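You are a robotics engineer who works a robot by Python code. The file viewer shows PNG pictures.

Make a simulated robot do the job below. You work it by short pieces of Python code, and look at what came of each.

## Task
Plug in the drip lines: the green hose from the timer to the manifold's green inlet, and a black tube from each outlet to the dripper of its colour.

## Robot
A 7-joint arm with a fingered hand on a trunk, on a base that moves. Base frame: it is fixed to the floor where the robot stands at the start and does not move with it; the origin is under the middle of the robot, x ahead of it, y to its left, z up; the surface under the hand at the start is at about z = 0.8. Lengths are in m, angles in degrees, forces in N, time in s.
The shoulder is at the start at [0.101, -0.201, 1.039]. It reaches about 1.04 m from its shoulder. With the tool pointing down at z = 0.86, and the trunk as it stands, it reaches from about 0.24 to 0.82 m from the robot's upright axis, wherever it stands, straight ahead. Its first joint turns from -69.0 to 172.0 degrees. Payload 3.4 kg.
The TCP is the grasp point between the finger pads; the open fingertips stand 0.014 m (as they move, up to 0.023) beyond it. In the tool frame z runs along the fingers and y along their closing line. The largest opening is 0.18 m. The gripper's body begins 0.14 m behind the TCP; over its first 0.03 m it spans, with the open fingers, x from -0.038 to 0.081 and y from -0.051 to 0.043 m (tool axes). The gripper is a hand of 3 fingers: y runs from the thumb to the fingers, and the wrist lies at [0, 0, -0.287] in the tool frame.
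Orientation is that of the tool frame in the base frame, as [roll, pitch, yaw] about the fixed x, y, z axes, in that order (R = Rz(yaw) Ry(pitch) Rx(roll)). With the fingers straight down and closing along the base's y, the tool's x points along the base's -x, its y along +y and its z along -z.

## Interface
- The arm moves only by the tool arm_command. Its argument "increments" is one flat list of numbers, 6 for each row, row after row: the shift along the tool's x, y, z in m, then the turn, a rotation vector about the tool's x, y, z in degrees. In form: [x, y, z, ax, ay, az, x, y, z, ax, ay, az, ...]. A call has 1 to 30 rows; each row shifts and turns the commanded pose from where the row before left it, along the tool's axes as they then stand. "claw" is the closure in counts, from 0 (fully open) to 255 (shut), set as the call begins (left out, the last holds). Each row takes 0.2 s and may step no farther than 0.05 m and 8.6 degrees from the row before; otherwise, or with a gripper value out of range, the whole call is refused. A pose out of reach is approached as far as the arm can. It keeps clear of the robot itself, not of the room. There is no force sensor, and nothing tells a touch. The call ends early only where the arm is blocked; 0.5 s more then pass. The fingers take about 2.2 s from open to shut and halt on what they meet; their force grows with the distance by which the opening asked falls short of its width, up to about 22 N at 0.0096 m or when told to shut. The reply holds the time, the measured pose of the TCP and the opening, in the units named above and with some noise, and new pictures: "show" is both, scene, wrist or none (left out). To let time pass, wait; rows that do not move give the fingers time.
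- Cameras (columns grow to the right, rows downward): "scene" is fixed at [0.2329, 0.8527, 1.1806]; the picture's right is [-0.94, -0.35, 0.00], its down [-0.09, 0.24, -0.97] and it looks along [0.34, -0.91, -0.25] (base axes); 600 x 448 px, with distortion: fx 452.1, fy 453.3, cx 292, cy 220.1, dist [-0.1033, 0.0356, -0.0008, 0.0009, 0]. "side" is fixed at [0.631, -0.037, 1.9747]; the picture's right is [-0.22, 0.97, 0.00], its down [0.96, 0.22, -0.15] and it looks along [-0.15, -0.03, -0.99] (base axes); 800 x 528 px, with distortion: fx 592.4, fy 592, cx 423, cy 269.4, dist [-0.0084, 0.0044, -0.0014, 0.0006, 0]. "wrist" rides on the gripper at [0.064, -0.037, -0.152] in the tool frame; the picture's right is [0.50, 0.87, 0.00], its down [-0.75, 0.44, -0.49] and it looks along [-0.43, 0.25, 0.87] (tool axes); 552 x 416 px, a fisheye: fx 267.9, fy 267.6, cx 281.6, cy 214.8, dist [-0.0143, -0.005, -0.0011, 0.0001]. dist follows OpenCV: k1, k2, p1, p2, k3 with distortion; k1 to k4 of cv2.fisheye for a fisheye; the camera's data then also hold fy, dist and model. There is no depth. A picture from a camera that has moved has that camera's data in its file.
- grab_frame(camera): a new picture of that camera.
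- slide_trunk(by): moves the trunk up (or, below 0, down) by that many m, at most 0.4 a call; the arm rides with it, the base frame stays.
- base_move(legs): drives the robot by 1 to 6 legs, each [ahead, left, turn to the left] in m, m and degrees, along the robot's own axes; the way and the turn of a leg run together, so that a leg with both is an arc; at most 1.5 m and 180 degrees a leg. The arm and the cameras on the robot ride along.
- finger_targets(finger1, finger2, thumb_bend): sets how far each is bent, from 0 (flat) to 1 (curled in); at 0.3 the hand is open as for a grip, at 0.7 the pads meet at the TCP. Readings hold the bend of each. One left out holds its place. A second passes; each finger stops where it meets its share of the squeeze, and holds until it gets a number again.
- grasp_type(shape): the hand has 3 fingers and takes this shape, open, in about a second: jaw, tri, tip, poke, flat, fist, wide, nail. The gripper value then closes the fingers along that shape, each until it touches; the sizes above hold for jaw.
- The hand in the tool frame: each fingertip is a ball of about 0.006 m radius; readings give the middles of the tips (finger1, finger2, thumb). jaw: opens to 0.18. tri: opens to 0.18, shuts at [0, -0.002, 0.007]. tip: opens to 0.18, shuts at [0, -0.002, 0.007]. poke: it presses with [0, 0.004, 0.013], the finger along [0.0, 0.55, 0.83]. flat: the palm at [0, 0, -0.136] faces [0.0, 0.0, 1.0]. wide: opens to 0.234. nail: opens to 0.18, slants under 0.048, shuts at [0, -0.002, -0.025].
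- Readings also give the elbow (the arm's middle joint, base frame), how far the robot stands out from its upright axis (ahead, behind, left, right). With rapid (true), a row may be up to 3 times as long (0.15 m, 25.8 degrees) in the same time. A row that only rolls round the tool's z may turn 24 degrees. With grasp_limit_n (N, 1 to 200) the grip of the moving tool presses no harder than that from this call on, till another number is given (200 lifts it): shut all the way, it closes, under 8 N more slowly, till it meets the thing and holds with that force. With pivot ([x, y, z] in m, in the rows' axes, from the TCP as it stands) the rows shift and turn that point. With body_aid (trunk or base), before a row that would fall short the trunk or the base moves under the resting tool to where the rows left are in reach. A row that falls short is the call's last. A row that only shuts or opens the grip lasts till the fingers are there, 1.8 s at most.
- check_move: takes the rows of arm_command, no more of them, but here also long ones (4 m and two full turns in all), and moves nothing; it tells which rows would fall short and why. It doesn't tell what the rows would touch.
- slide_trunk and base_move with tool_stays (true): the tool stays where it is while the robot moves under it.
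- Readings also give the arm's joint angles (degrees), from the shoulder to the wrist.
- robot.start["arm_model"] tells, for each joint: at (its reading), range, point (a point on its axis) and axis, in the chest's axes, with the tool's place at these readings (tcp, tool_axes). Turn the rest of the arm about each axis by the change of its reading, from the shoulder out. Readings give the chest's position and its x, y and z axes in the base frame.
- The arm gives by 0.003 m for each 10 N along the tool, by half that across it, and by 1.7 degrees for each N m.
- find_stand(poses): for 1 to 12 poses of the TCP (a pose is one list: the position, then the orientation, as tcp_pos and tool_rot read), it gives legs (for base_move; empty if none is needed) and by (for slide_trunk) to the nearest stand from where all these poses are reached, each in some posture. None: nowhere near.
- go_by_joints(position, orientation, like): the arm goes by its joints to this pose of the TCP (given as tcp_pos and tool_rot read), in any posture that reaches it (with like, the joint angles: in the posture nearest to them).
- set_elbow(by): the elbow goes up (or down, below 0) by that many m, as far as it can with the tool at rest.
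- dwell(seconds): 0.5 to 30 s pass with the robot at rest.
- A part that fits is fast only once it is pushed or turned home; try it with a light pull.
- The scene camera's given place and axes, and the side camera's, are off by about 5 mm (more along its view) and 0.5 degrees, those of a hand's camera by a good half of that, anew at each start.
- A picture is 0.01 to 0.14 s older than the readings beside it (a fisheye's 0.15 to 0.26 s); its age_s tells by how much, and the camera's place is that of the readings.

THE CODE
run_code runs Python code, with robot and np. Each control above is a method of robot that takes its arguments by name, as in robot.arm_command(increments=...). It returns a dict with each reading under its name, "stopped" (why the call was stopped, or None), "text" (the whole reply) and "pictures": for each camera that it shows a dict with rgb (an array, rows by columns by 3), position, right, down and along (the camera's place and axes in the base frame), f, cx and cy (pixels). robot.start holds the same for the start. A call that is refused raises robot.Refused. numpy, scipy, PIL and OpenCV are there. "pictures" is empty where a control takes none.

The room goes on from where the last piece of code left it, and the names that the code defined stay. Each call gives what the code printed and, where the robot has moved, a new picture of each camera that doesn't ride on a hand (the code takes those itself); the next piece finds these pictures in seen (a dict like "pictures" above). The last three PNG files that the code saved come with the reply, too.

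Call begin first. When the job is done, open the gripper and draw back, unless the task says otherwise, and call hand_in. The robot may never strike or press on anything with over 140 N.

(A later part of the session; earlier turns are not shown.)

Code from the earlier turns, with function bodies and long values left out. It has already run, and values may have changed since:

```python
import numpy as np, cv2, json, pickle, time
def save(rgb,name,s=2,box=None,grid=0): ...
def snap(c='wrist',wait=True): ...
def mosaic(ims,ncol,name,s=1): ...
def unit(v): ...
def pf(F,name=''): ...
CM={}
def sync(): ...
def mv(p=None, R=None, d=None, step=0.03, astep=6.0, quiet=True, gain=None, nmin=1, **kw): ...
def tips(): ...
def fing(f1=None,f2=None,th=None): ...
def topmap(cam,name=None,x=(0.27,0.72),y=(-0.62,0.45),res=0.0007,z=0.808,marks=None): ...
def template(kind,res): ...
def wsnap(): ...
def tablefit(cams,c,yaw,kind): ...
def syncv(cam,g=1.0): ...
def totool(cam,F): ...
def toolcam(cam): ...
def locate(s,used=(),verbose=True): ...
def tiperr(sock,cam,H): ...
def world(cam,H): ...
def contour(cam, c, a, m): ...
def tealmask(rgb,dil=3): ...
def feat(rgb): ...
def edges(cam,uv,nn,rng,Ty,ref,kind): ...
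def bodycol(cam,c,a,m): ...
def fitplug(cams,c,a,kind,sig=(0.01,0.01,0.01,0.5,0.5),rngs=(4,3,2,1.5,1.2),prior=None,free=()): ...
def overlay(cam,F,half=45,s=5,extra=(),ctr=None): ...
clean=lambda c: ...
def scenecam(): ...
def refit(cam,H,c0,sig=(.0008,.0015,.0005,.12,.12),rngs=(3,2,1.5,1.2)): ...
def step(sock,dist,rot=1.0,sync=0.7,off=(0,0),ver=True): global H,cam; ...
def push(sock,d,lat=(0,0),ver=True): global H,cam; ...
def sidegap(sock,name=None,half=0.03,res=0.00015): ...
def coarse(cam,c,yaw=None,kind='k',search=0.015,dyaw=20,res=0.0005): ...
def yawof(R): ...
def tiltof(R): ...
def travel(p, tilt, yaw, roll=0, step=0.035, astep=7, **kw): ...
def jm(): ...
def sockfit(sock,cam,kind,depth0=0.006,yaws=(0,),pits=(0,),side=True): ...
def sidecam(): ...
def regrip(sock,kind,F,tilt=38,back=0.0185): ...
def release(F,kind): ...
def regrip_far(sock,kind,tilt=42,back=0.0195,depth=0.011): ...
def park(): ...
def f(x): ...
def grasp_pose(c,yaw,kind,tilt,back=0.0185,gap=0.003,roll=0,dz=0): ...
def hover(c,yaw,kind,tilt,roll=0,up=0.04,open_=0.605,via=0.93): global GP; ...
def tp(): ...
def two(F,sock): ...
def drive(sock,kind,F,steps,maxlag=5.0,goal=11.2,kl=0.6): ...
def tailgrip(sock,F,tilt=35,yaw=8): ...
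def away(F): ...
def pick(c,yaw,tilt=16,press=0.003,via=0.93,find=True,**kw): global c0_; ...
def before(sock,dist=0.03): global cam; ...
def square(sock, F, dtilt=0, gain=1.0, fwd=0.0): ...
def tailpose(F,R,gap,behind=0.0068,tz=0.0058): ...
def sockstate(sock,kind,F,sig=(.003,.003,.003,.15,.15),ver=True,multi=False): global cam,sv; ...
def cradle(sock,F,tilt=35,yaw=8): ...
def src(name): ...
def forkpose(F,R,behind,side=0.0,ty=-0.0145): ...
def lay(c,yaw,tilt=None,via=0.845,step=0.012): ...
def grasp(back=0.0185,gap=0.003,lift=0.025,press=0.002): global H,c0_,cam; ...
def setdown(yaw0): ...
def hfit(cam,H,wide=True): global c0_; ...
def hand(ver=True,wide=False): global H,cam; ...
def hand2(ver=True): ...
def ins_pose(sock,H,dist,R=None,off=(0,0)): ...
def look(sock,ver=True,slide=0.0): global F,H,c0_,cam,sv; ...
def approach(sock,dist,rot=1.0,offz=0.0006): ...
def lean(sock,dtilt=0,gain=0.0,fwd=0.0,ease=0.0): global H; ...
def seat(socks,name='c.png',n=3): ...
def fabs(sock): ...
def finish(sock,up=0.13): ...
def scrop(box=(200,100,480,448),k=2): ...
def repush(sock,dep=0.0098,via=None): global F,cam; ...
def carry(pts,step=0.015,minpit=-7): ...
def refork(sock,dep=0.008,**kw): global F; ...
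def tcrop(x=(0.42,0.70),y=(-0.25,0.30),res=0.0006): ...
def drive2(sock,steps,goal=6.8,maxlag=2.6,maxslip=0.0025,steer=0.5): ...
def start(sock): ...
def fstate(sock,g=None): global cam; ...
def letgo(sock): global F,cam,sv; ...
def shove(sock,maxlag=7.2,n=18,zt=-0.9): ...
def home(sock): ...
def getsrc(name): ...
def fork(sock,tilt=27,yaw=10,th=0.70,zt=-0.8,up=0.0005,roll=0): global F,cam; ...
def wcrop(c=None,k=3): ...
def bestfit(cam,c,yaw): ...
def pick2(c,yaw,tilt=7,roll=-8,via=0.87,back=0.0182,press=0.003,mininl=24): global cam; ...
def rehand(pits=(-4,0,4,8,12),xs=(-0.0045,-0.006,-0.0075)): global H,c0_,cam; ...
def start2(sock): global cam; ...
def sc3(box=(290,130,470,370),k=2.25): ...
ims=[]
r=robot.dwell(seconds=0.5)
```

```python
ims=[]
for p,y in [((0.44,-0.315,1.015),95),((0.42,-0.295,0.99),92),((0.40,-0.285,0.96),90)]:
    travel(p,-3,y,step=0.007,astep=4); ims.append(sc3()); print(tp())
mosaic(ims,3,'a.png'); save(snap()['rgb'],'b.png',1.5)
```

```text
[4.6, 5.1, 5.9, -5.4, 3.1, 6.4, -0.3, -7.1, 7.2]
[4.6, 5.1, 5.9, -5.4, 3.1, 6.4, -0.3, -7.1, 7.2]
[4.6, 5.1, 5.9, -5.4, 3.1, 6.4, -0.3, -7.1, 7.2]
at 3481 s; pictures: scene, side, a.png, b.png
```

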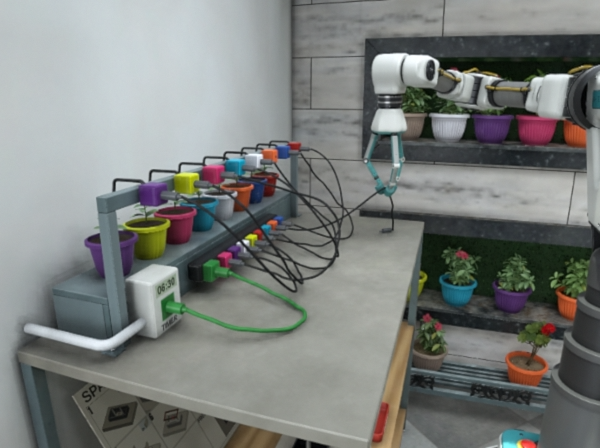

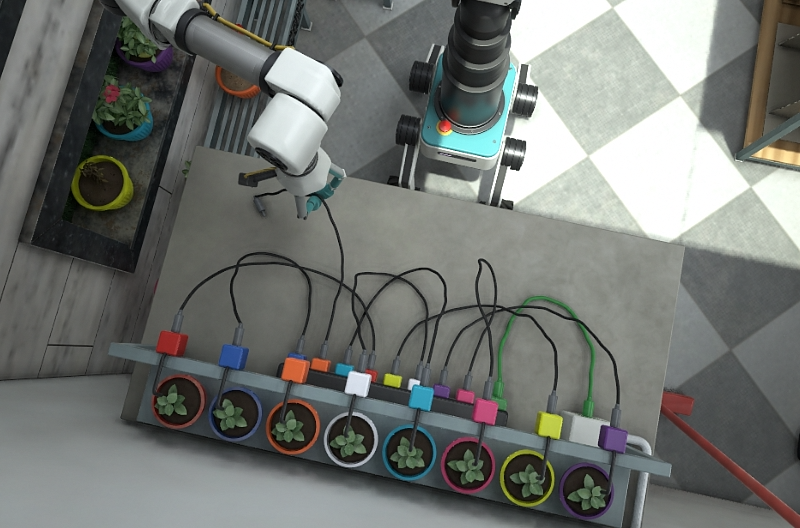

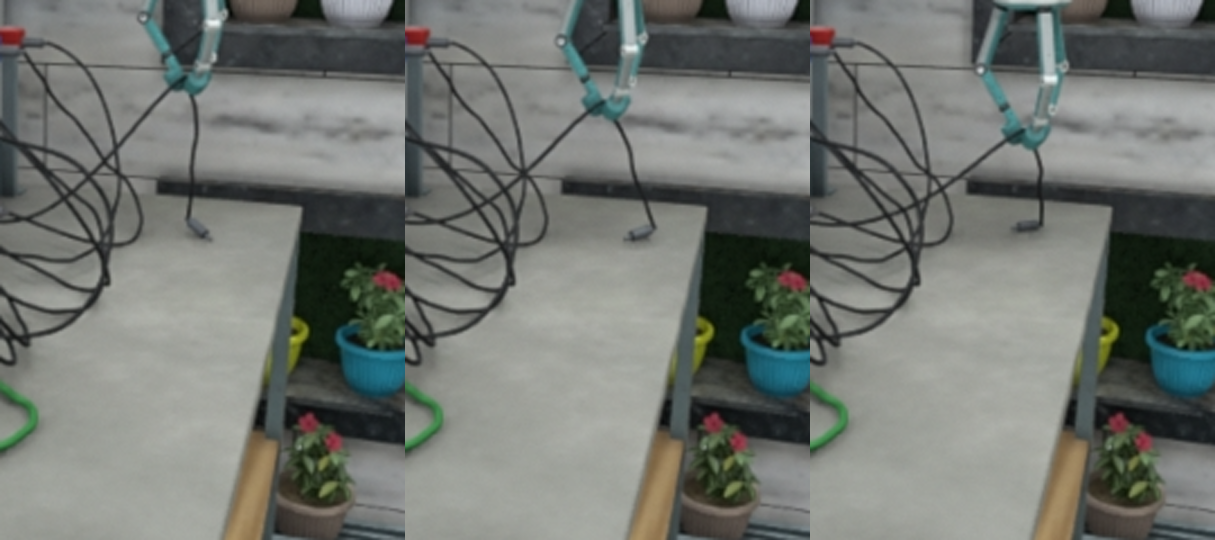

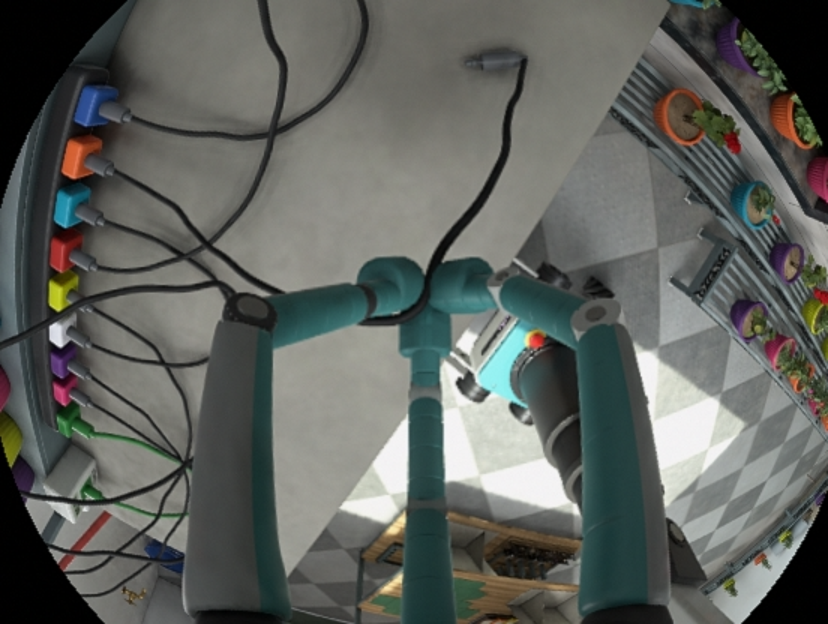

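```python
ims=[]
for p,y in [((0.395,-0.285,0.92),90),((0.392,-0.285,0.87),90),((0.39,-0.288,0.83),90)]:
    travel(p,-3,y,step=0.008,astep=4); ims.append(sc3()); print(tp())
mosaic(ims,3,'a.png'); save(snap()['rgb'],'c.png',1.5); topmap(sidecam(),'b.png')
```

```text
[4.6, 5.1, 5.9, -5.4, 3.1, 6.4, -0.2, -4.9, 6.9]
[4.6, 5.1, 5.9, -5.4, 3.1, 6.4, -0.2, -4.9, 6.9]
[4.6, 5.1, 5.9, -5.4, 3.1, 6.4, -0.2, -4.9, 6.9]
at 3488 s; pictures: scene, side, a.png, c.png, b.png
```

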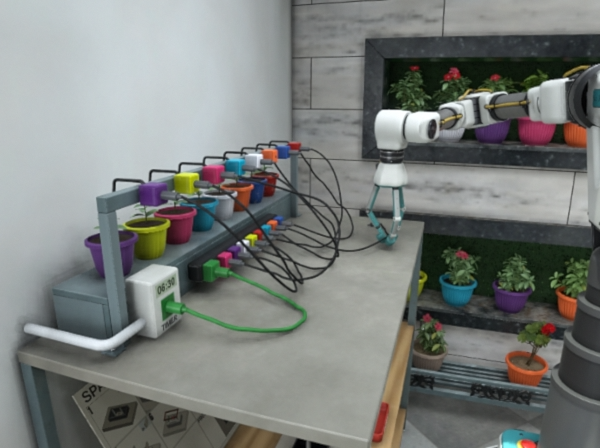

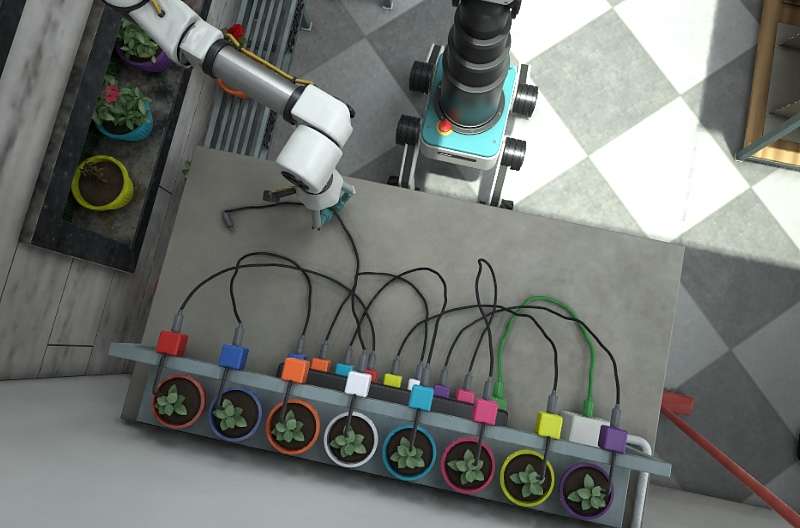

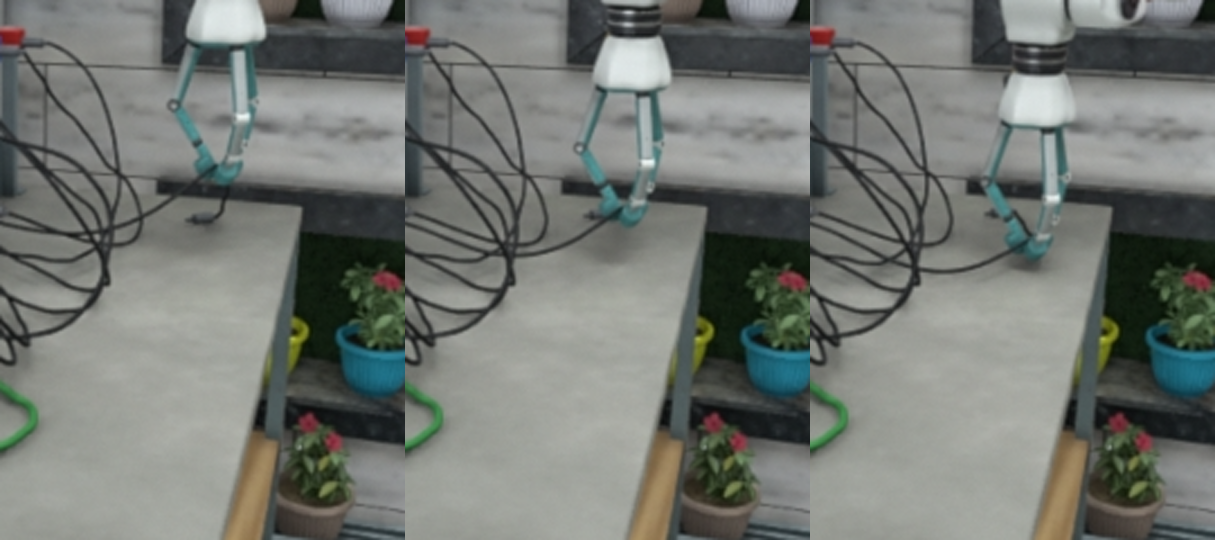

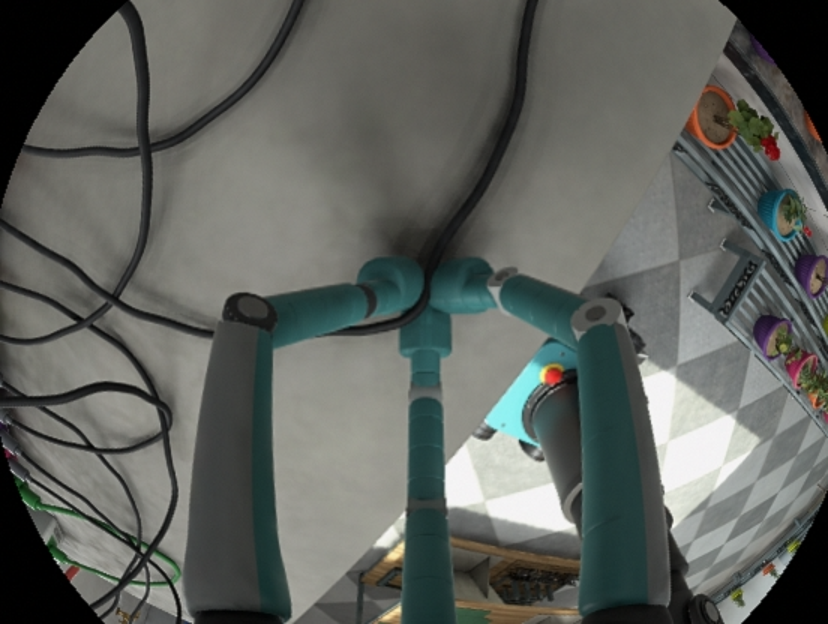

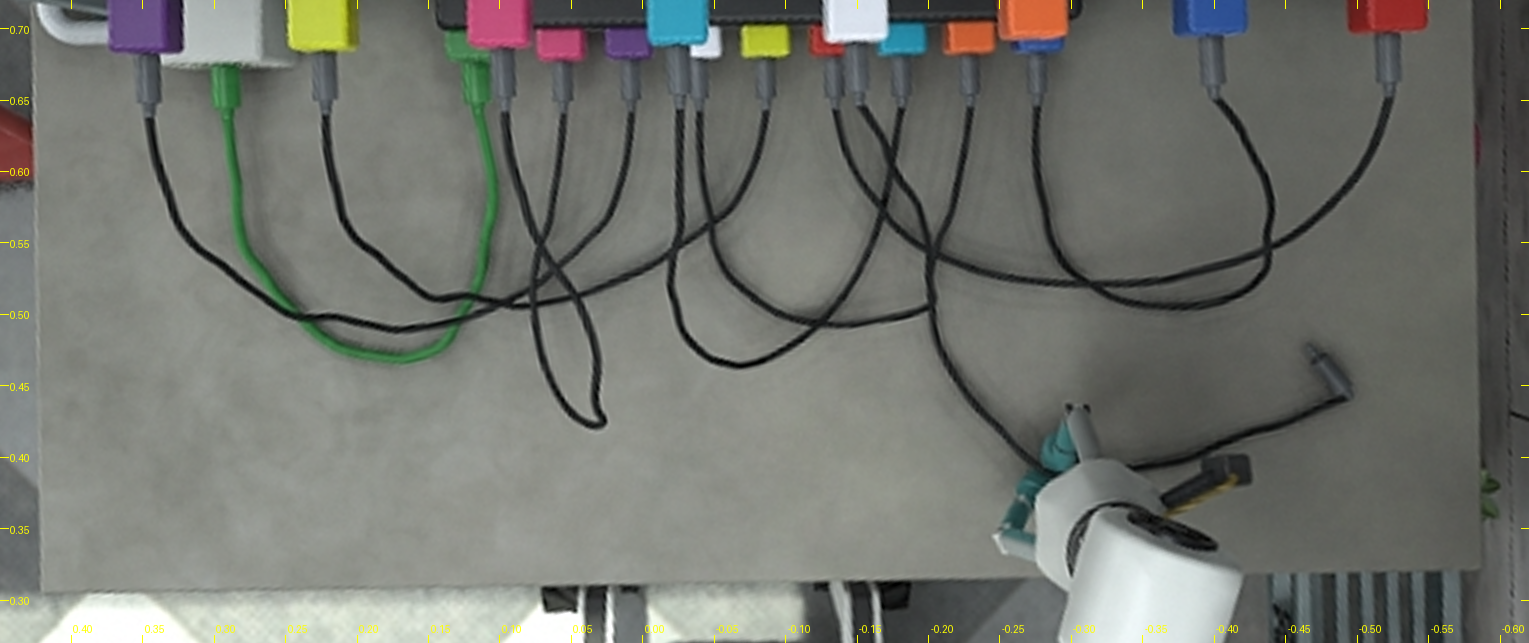

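```python
ims=[]
travel((0.39,-0.288,0.821),-3,90,step=0.005)
fing(th=0.59); ims.append(wcrop())
mv(d=CM['R']@[0,0.012,0],step=0.004,gain=0); ims.append(wcrop())
mv(d=[0,0,0.04],step=0.008,gain=0); ims.append(wcrop())
mosaic(ims,3,'a.png'); topmap(sidecam(),'b.png')
```

```text
at 3496 s; pictures: scene, side, a.png, b.png
```

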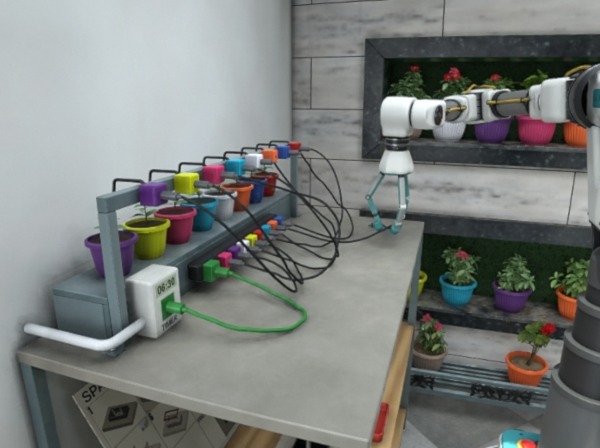

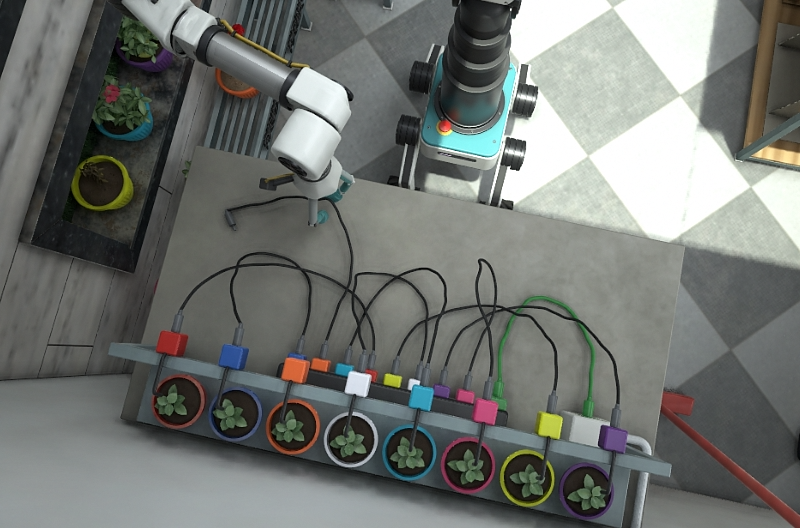

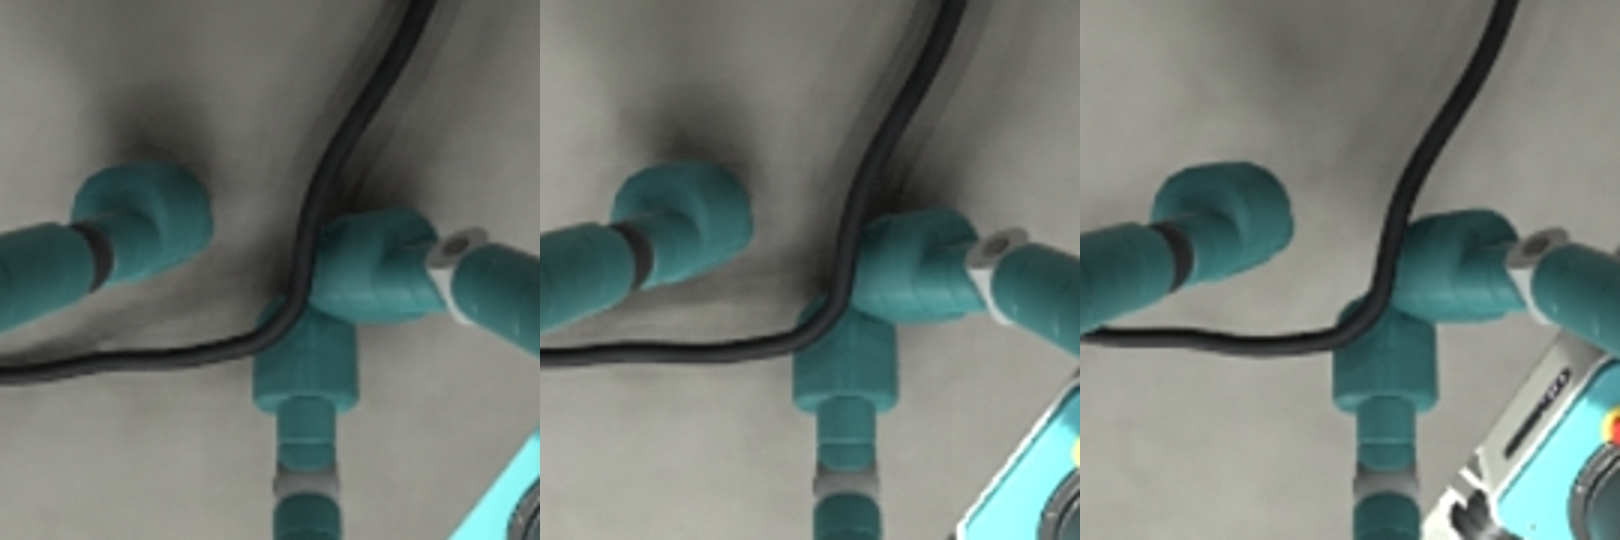

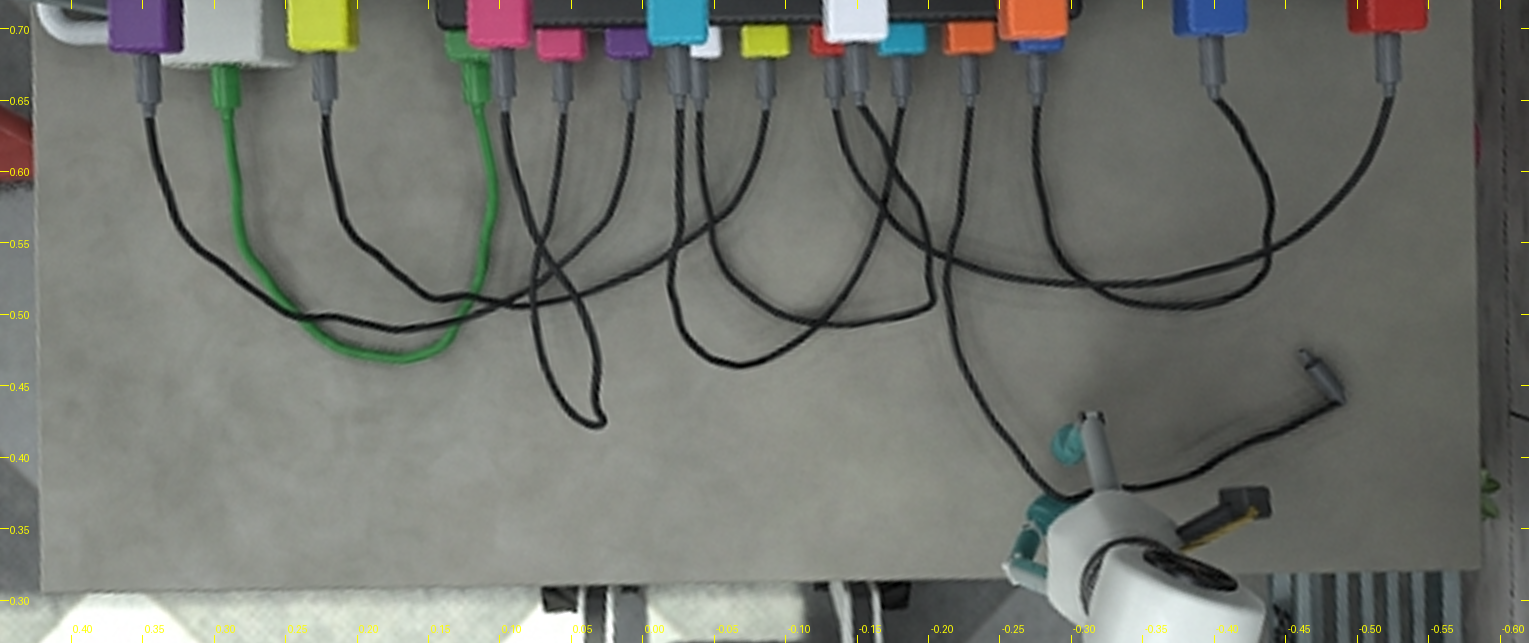

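```python
ims=[]
travel((0.383,-0.288,0.824),-3,90,step=0.008)
fing(0.62,0.62,0.59); ims.append(wcrop())
mv(d=CM['R']@[0,0.008,0],step=0.004,gain=0); ims.append(wcrop())
mv(d=[0,0,0.03],step=0.008,gain=0); ims.append(wcrop())
mosaic(ims,3,'a.png'); topmap(sidecam(),'b.png')
```

```text
at 3503 s; pictures: scene, side, a.png, b.png
```

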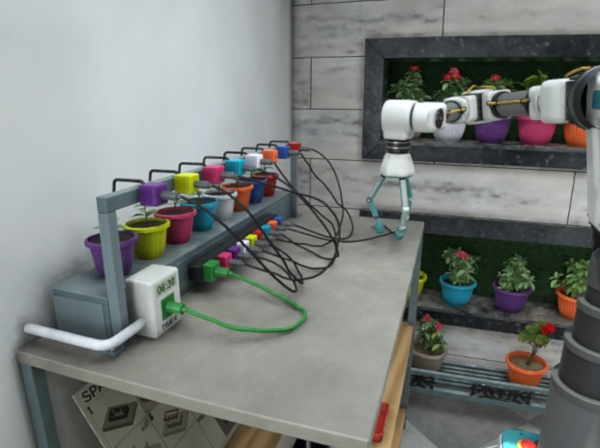

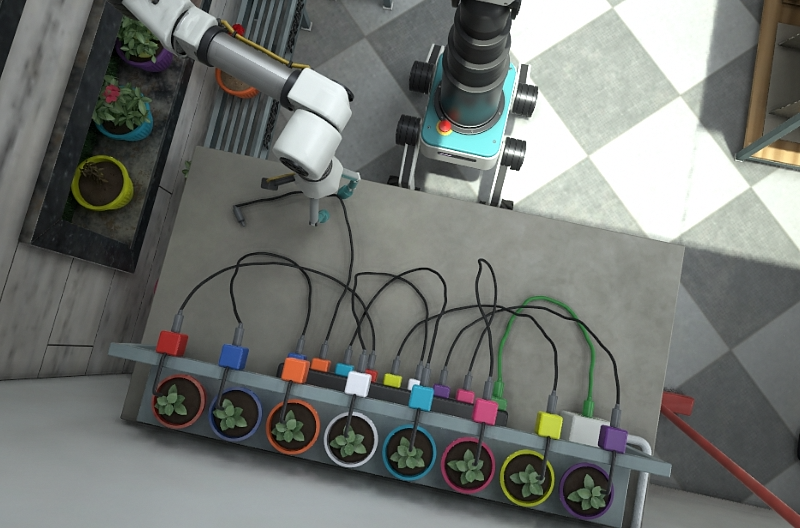

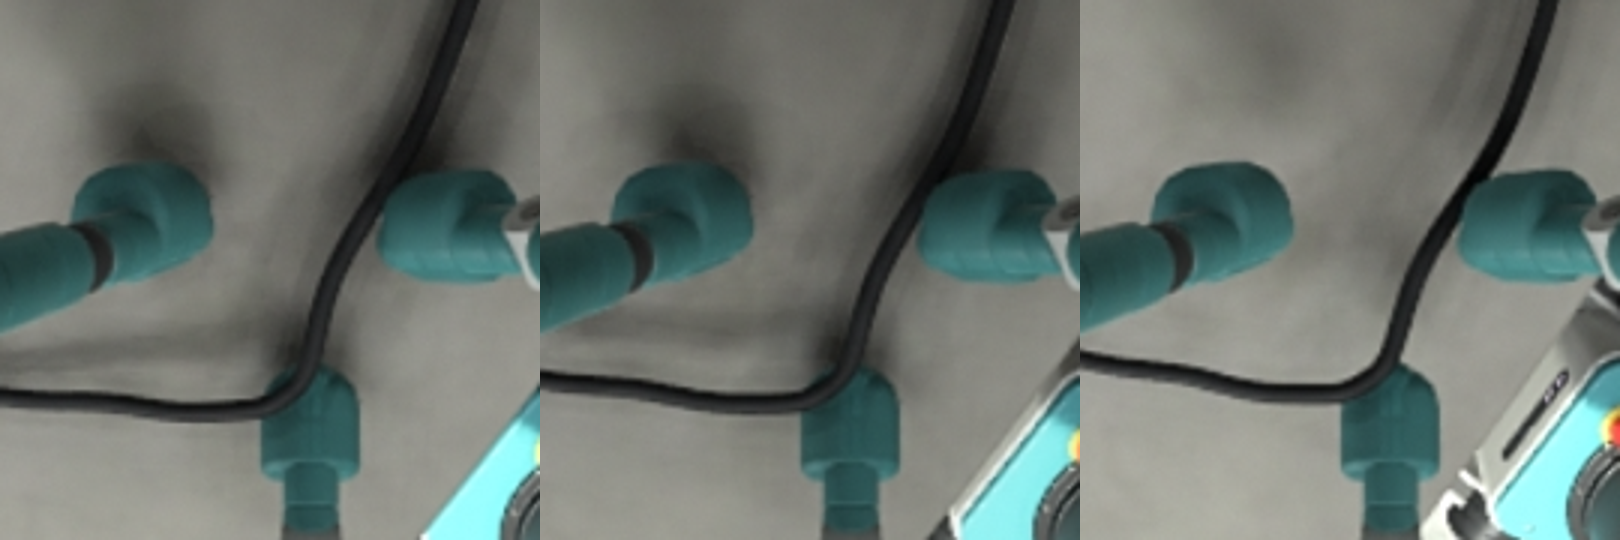

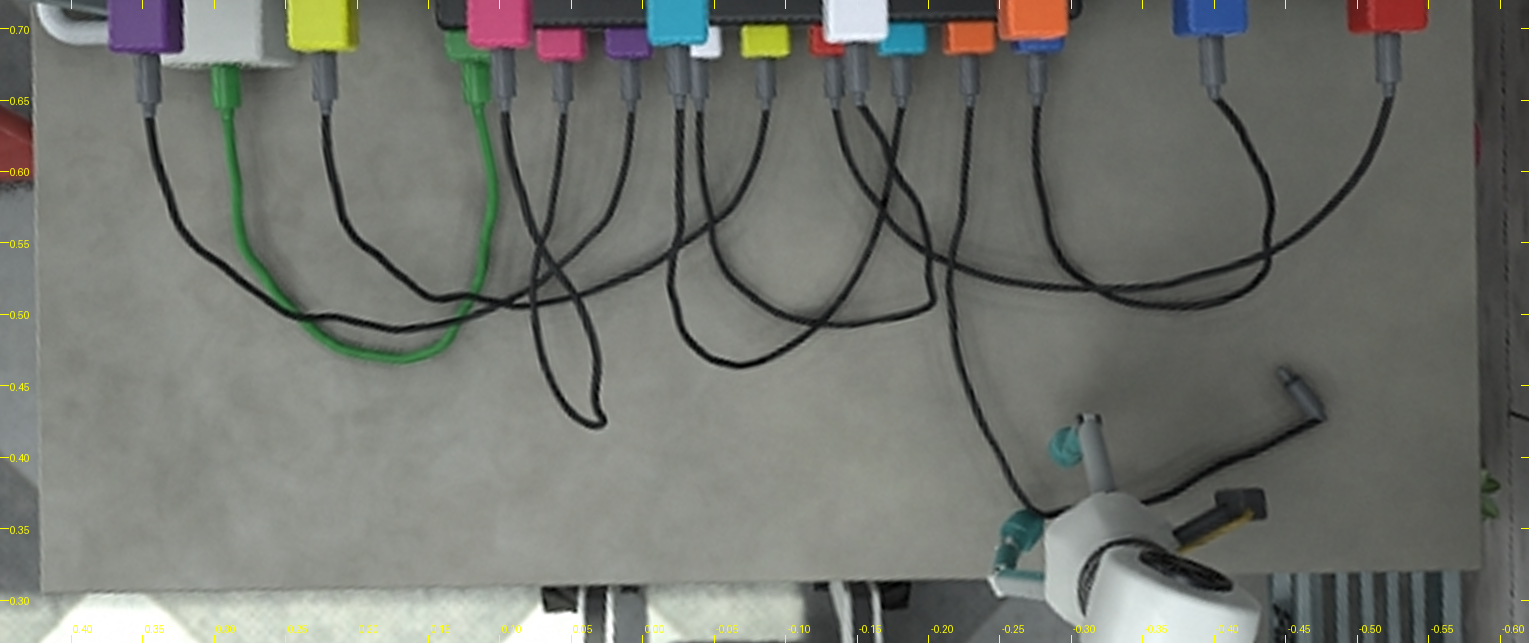

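```python
ims=[]
mv([0.405,-0.30,0.845],step=0.006,gain=0); ims.append(wcrop())
mv([0.405,-0.30,0.875],step=0.005,gain=0); ims.append(wcrop())
mosaic(ims,3,'a.png'); topmap(sidecam(),'b.png')
```

```text
at 3509 s; pictures: scene, side, a.png, b.png
```

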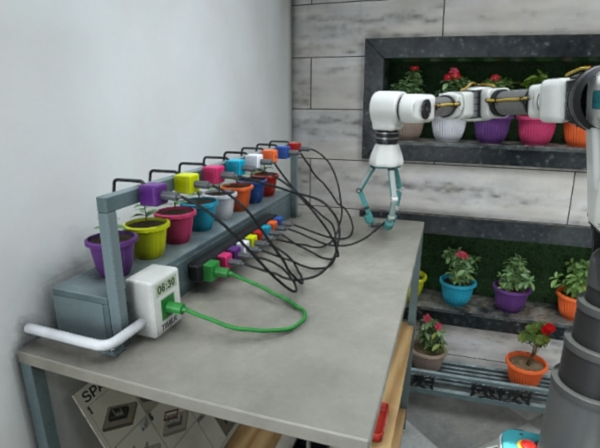

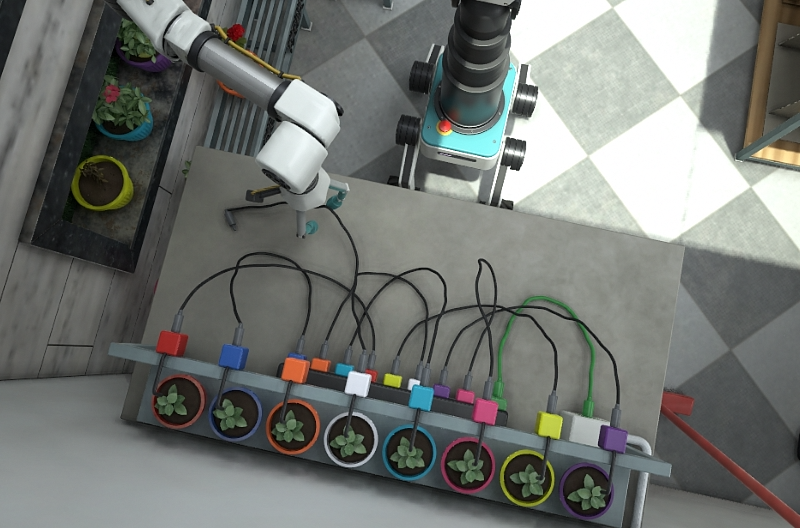

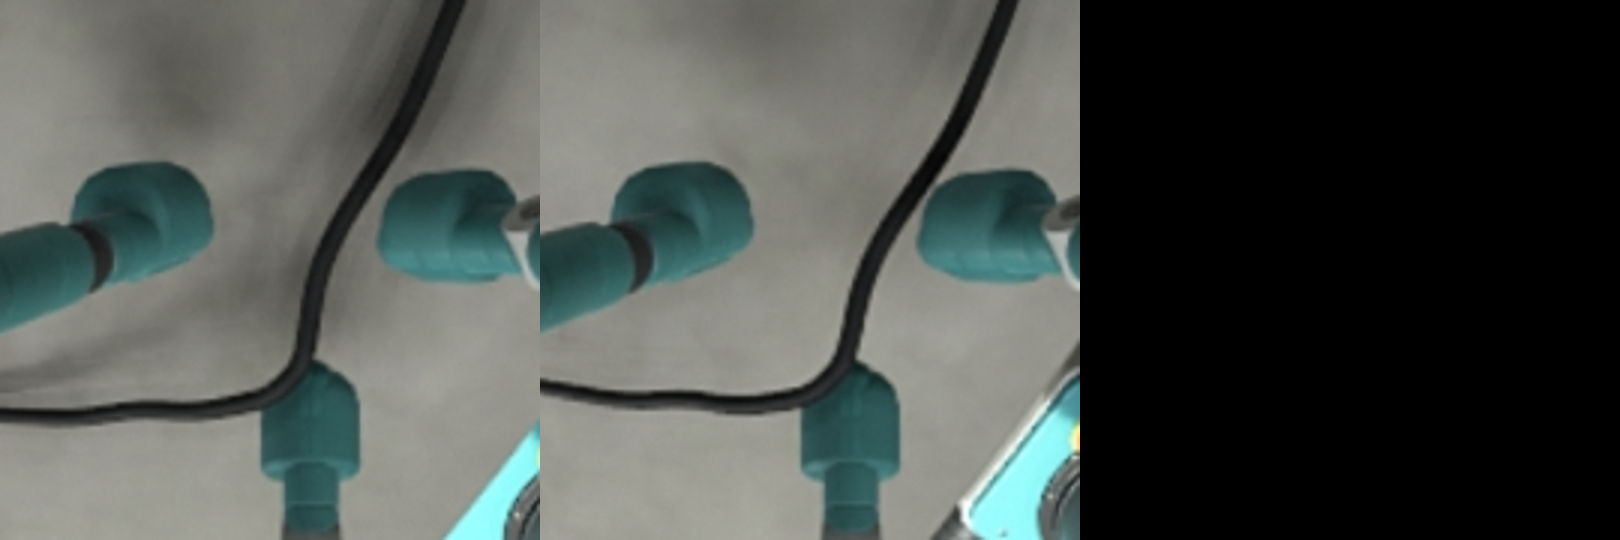

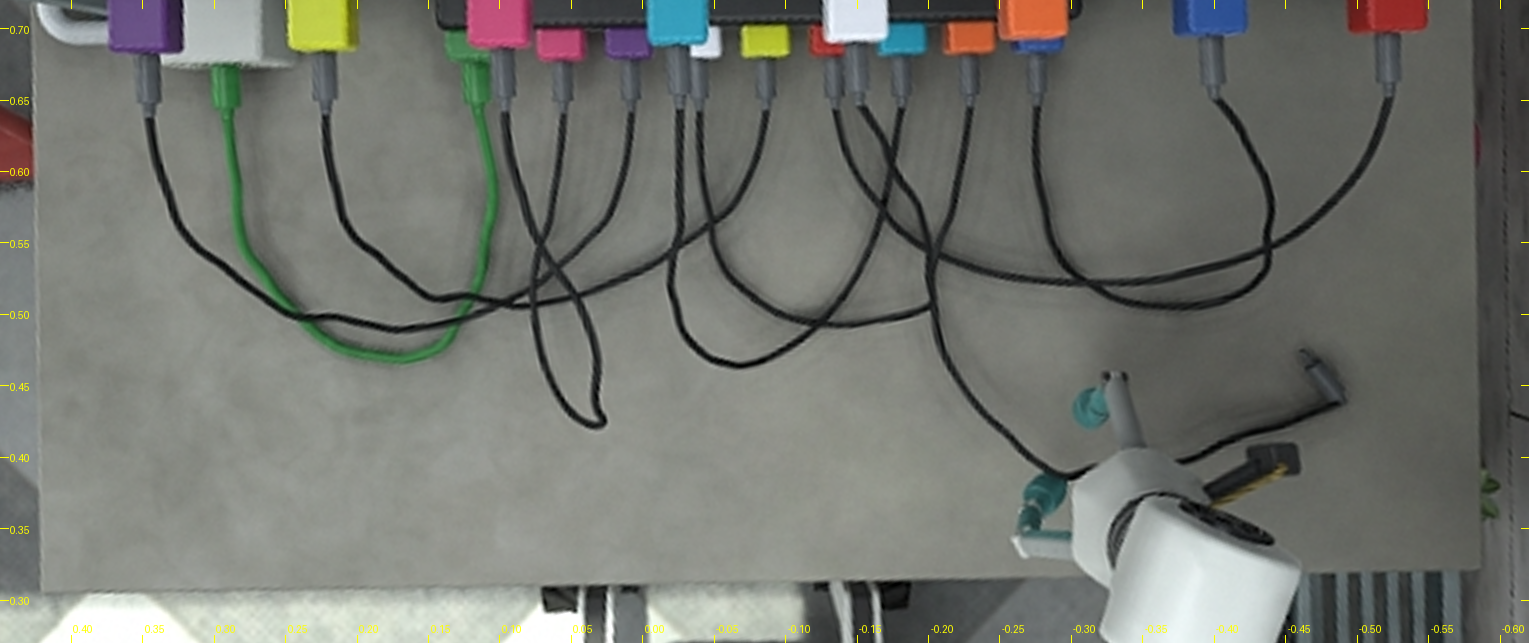

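```python
ims=[]
mv([0.405,-0.30,0.835],step=0.008,gain=0)
t0=tips()[1].copy()
for b in (0.56,0.50,0.44):
    fing(b,b,0.62); t1=tips()[1].copy(); d=CM['R']@(t0-t1); print(b,t1.round(4),d.round(4)); t0=t1
    mv(d=d*[0.8,0.8,1],step=0.006,gain=0); ims.append(wcrop())
print(CM['p'])
mosaic(ims,3,'a.png'); save(snap()['rgb'],'c.png',1.5); topmap(sidecam(),'b.png')
```

```text
0.56 [-0.0327  0.0189  0.0076] [ 0.0067 -0.0104  0.0016]
0.5 [-0.0451  0.0258  0.0074] [ 0.0069 -0.0124  0.0004]
0.44 [-0.0559  0.0327  0.0076] [ 0.0069 -0.0108  0.0008]
[ 0.4214 -0.3269  0.8379]
at 3520 s; pictures: scene, side, a.png, c.png, b.png
```

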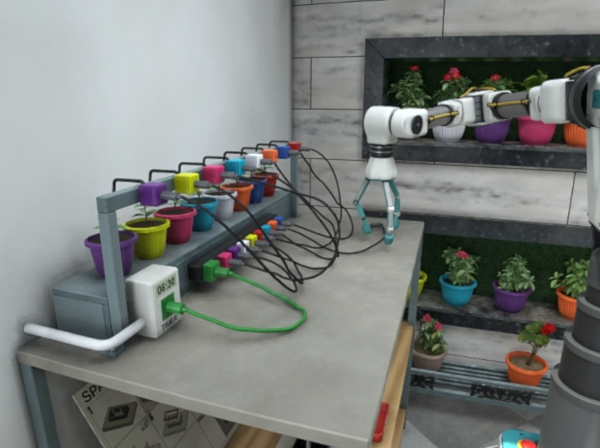

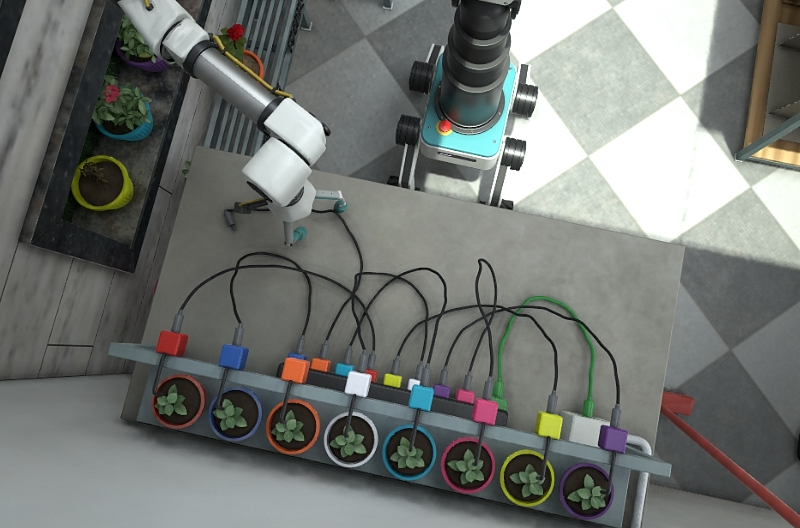

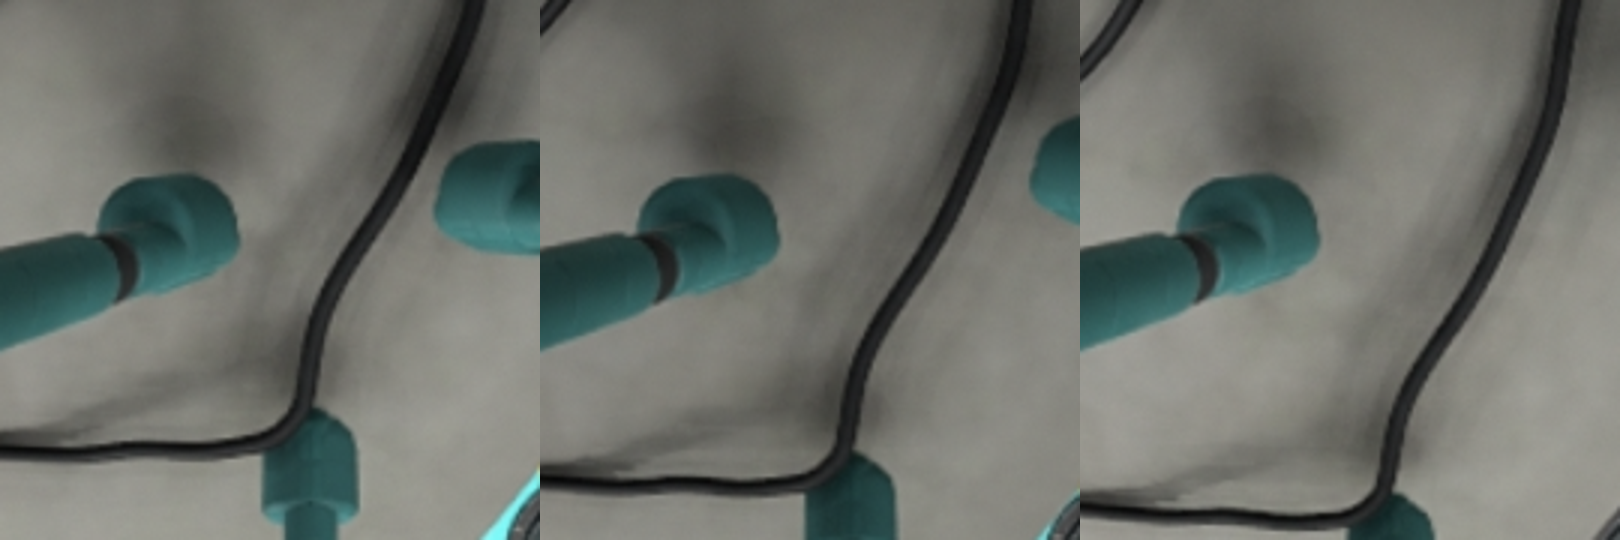

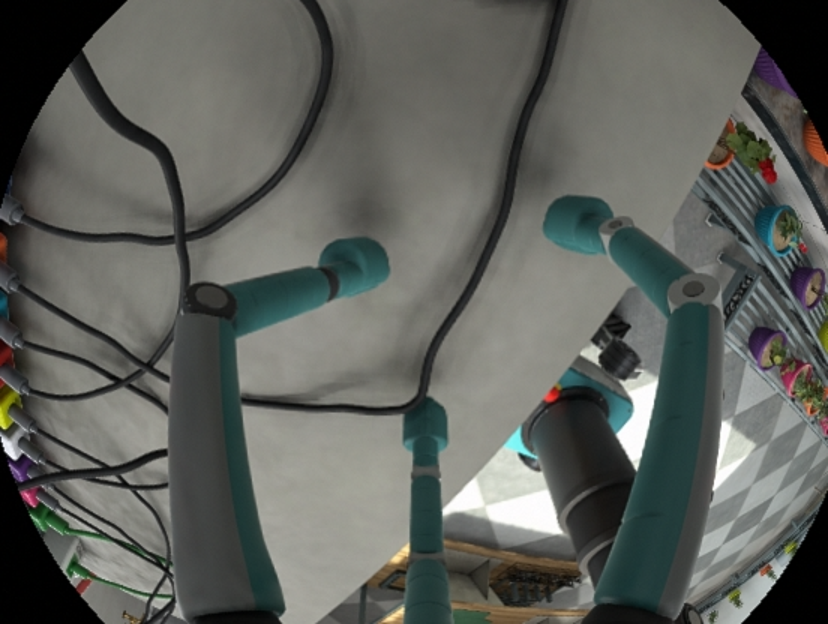

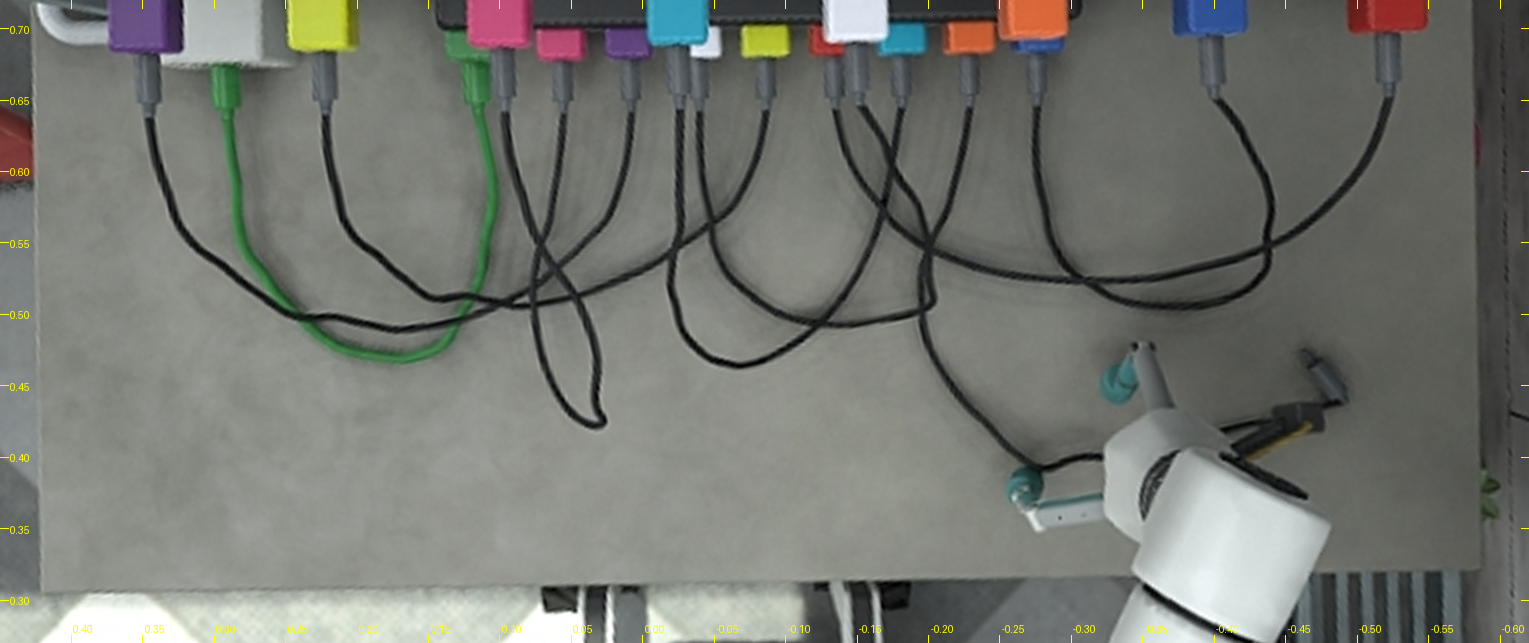

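```python
ims=[]
def wfull(k=1):
    return cv2.resize(snap()['rgb'],None,fx=k,fy=k,interpolation=cv2.INTER_CUBIC)
mv(d=[0,0,0.02],step=0.01,gain=0); ims.append(wfull())
mv(d=[0,0,0.02],step=0.01,gain=0); ims.append(wfull())
mosaic(ims,3,'a.png'); save(sc3(),'c.png',1.5); topmap(sidecam(),'b.png')
```

```text
at 3524 s; pictures: scene, side, a.png, c.png, b.png
```

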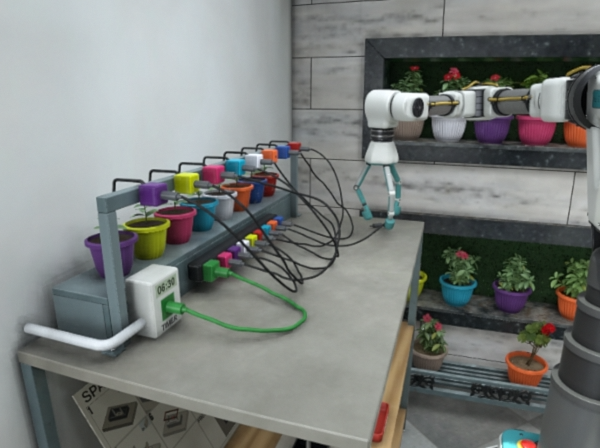

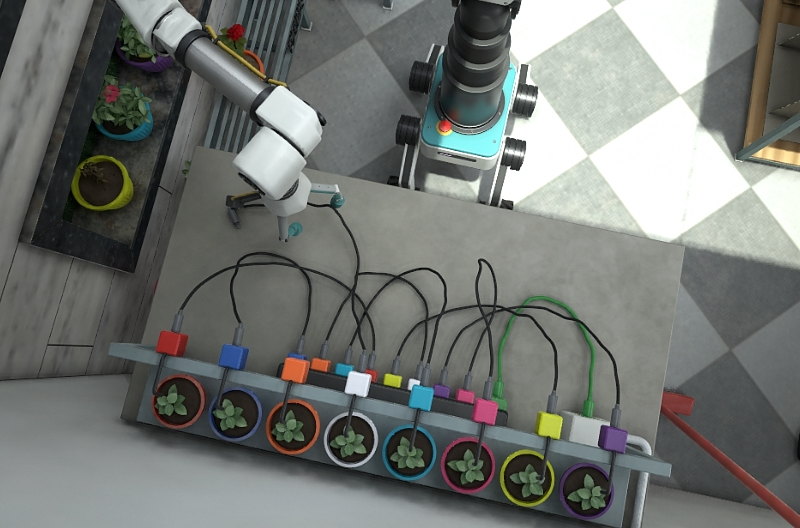

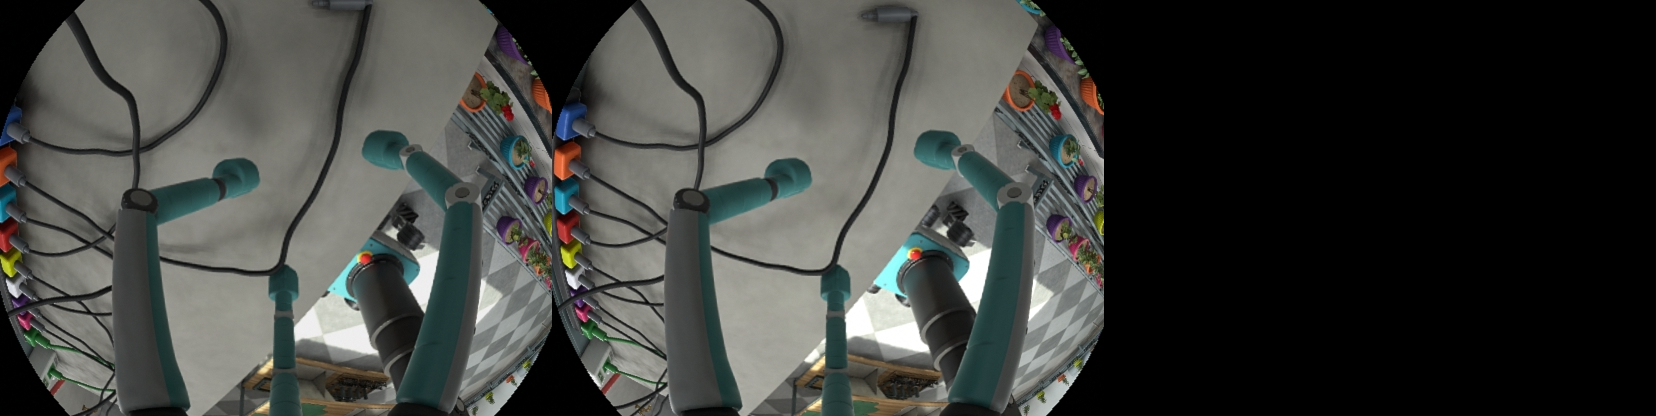

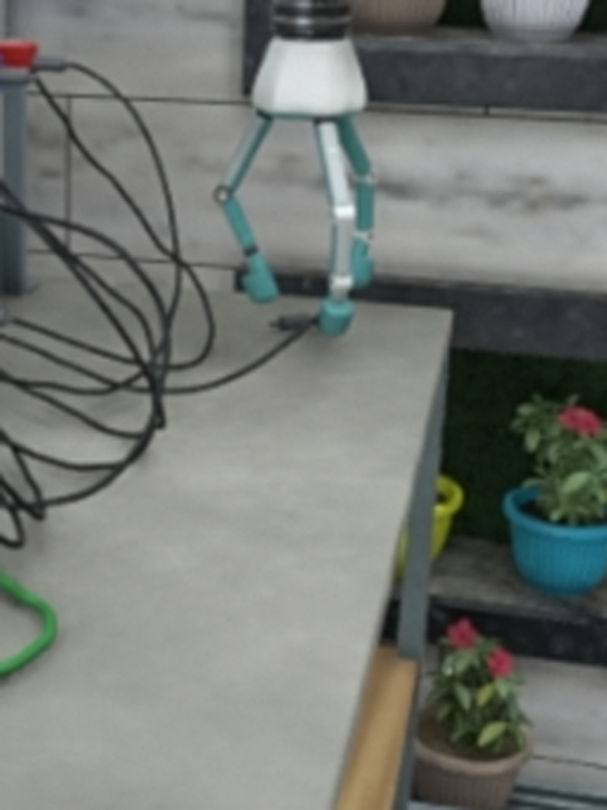

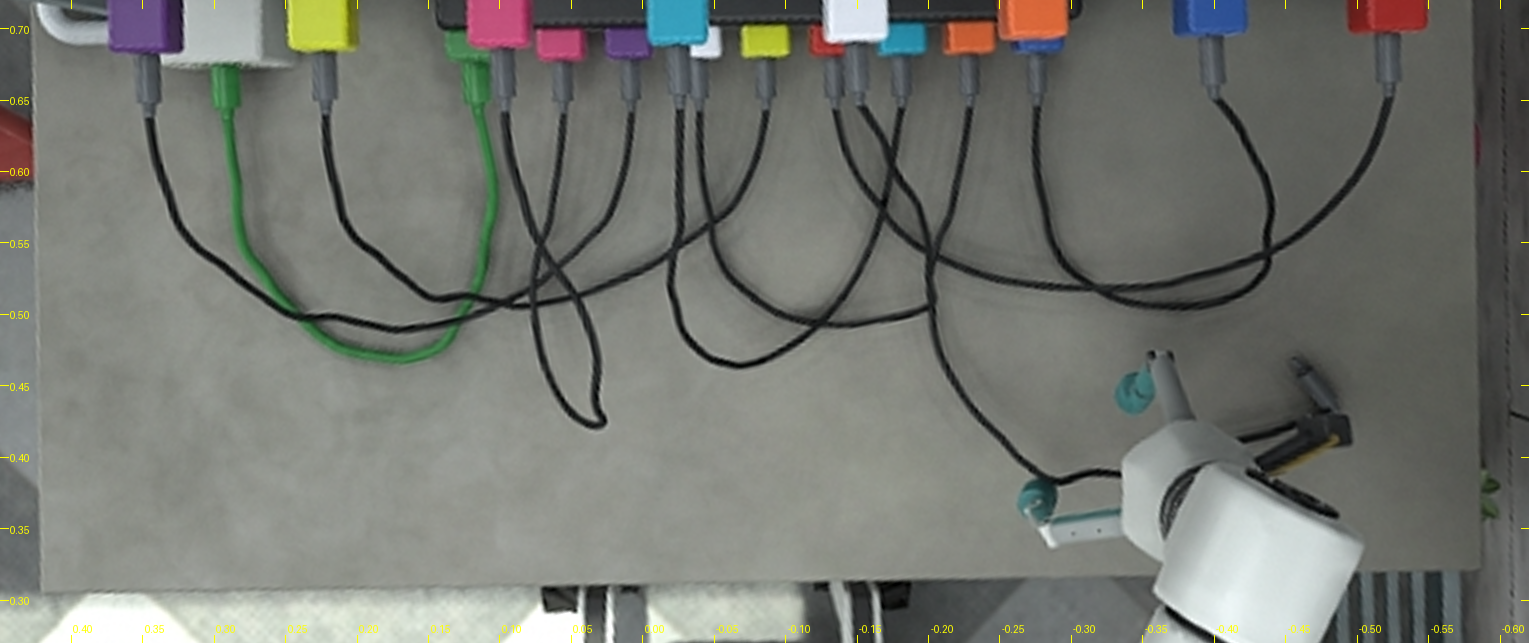

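```python
ims=[]
mv(d=[-0.012,0.010,-0.012],step=0.005,gain=0); ims.append(wfull())
mv(d=[-0.012,0.010,0],step=0.005,gain=0); ims.append(wfull())
mv(d=[-0.010,0.010,0],step=0.005,gain=0); ims.append(wfull())
print(CM['p'])
mosaic(ims,3,'a.png'); save(sc3(),'c.png',1.5); topmap(sidecam(),'b.png')
```

```text
[ 0.3874 -0.2969  0.8659]
at 3531 s; pictures: scene, side, a.png, c.png, b.png
```

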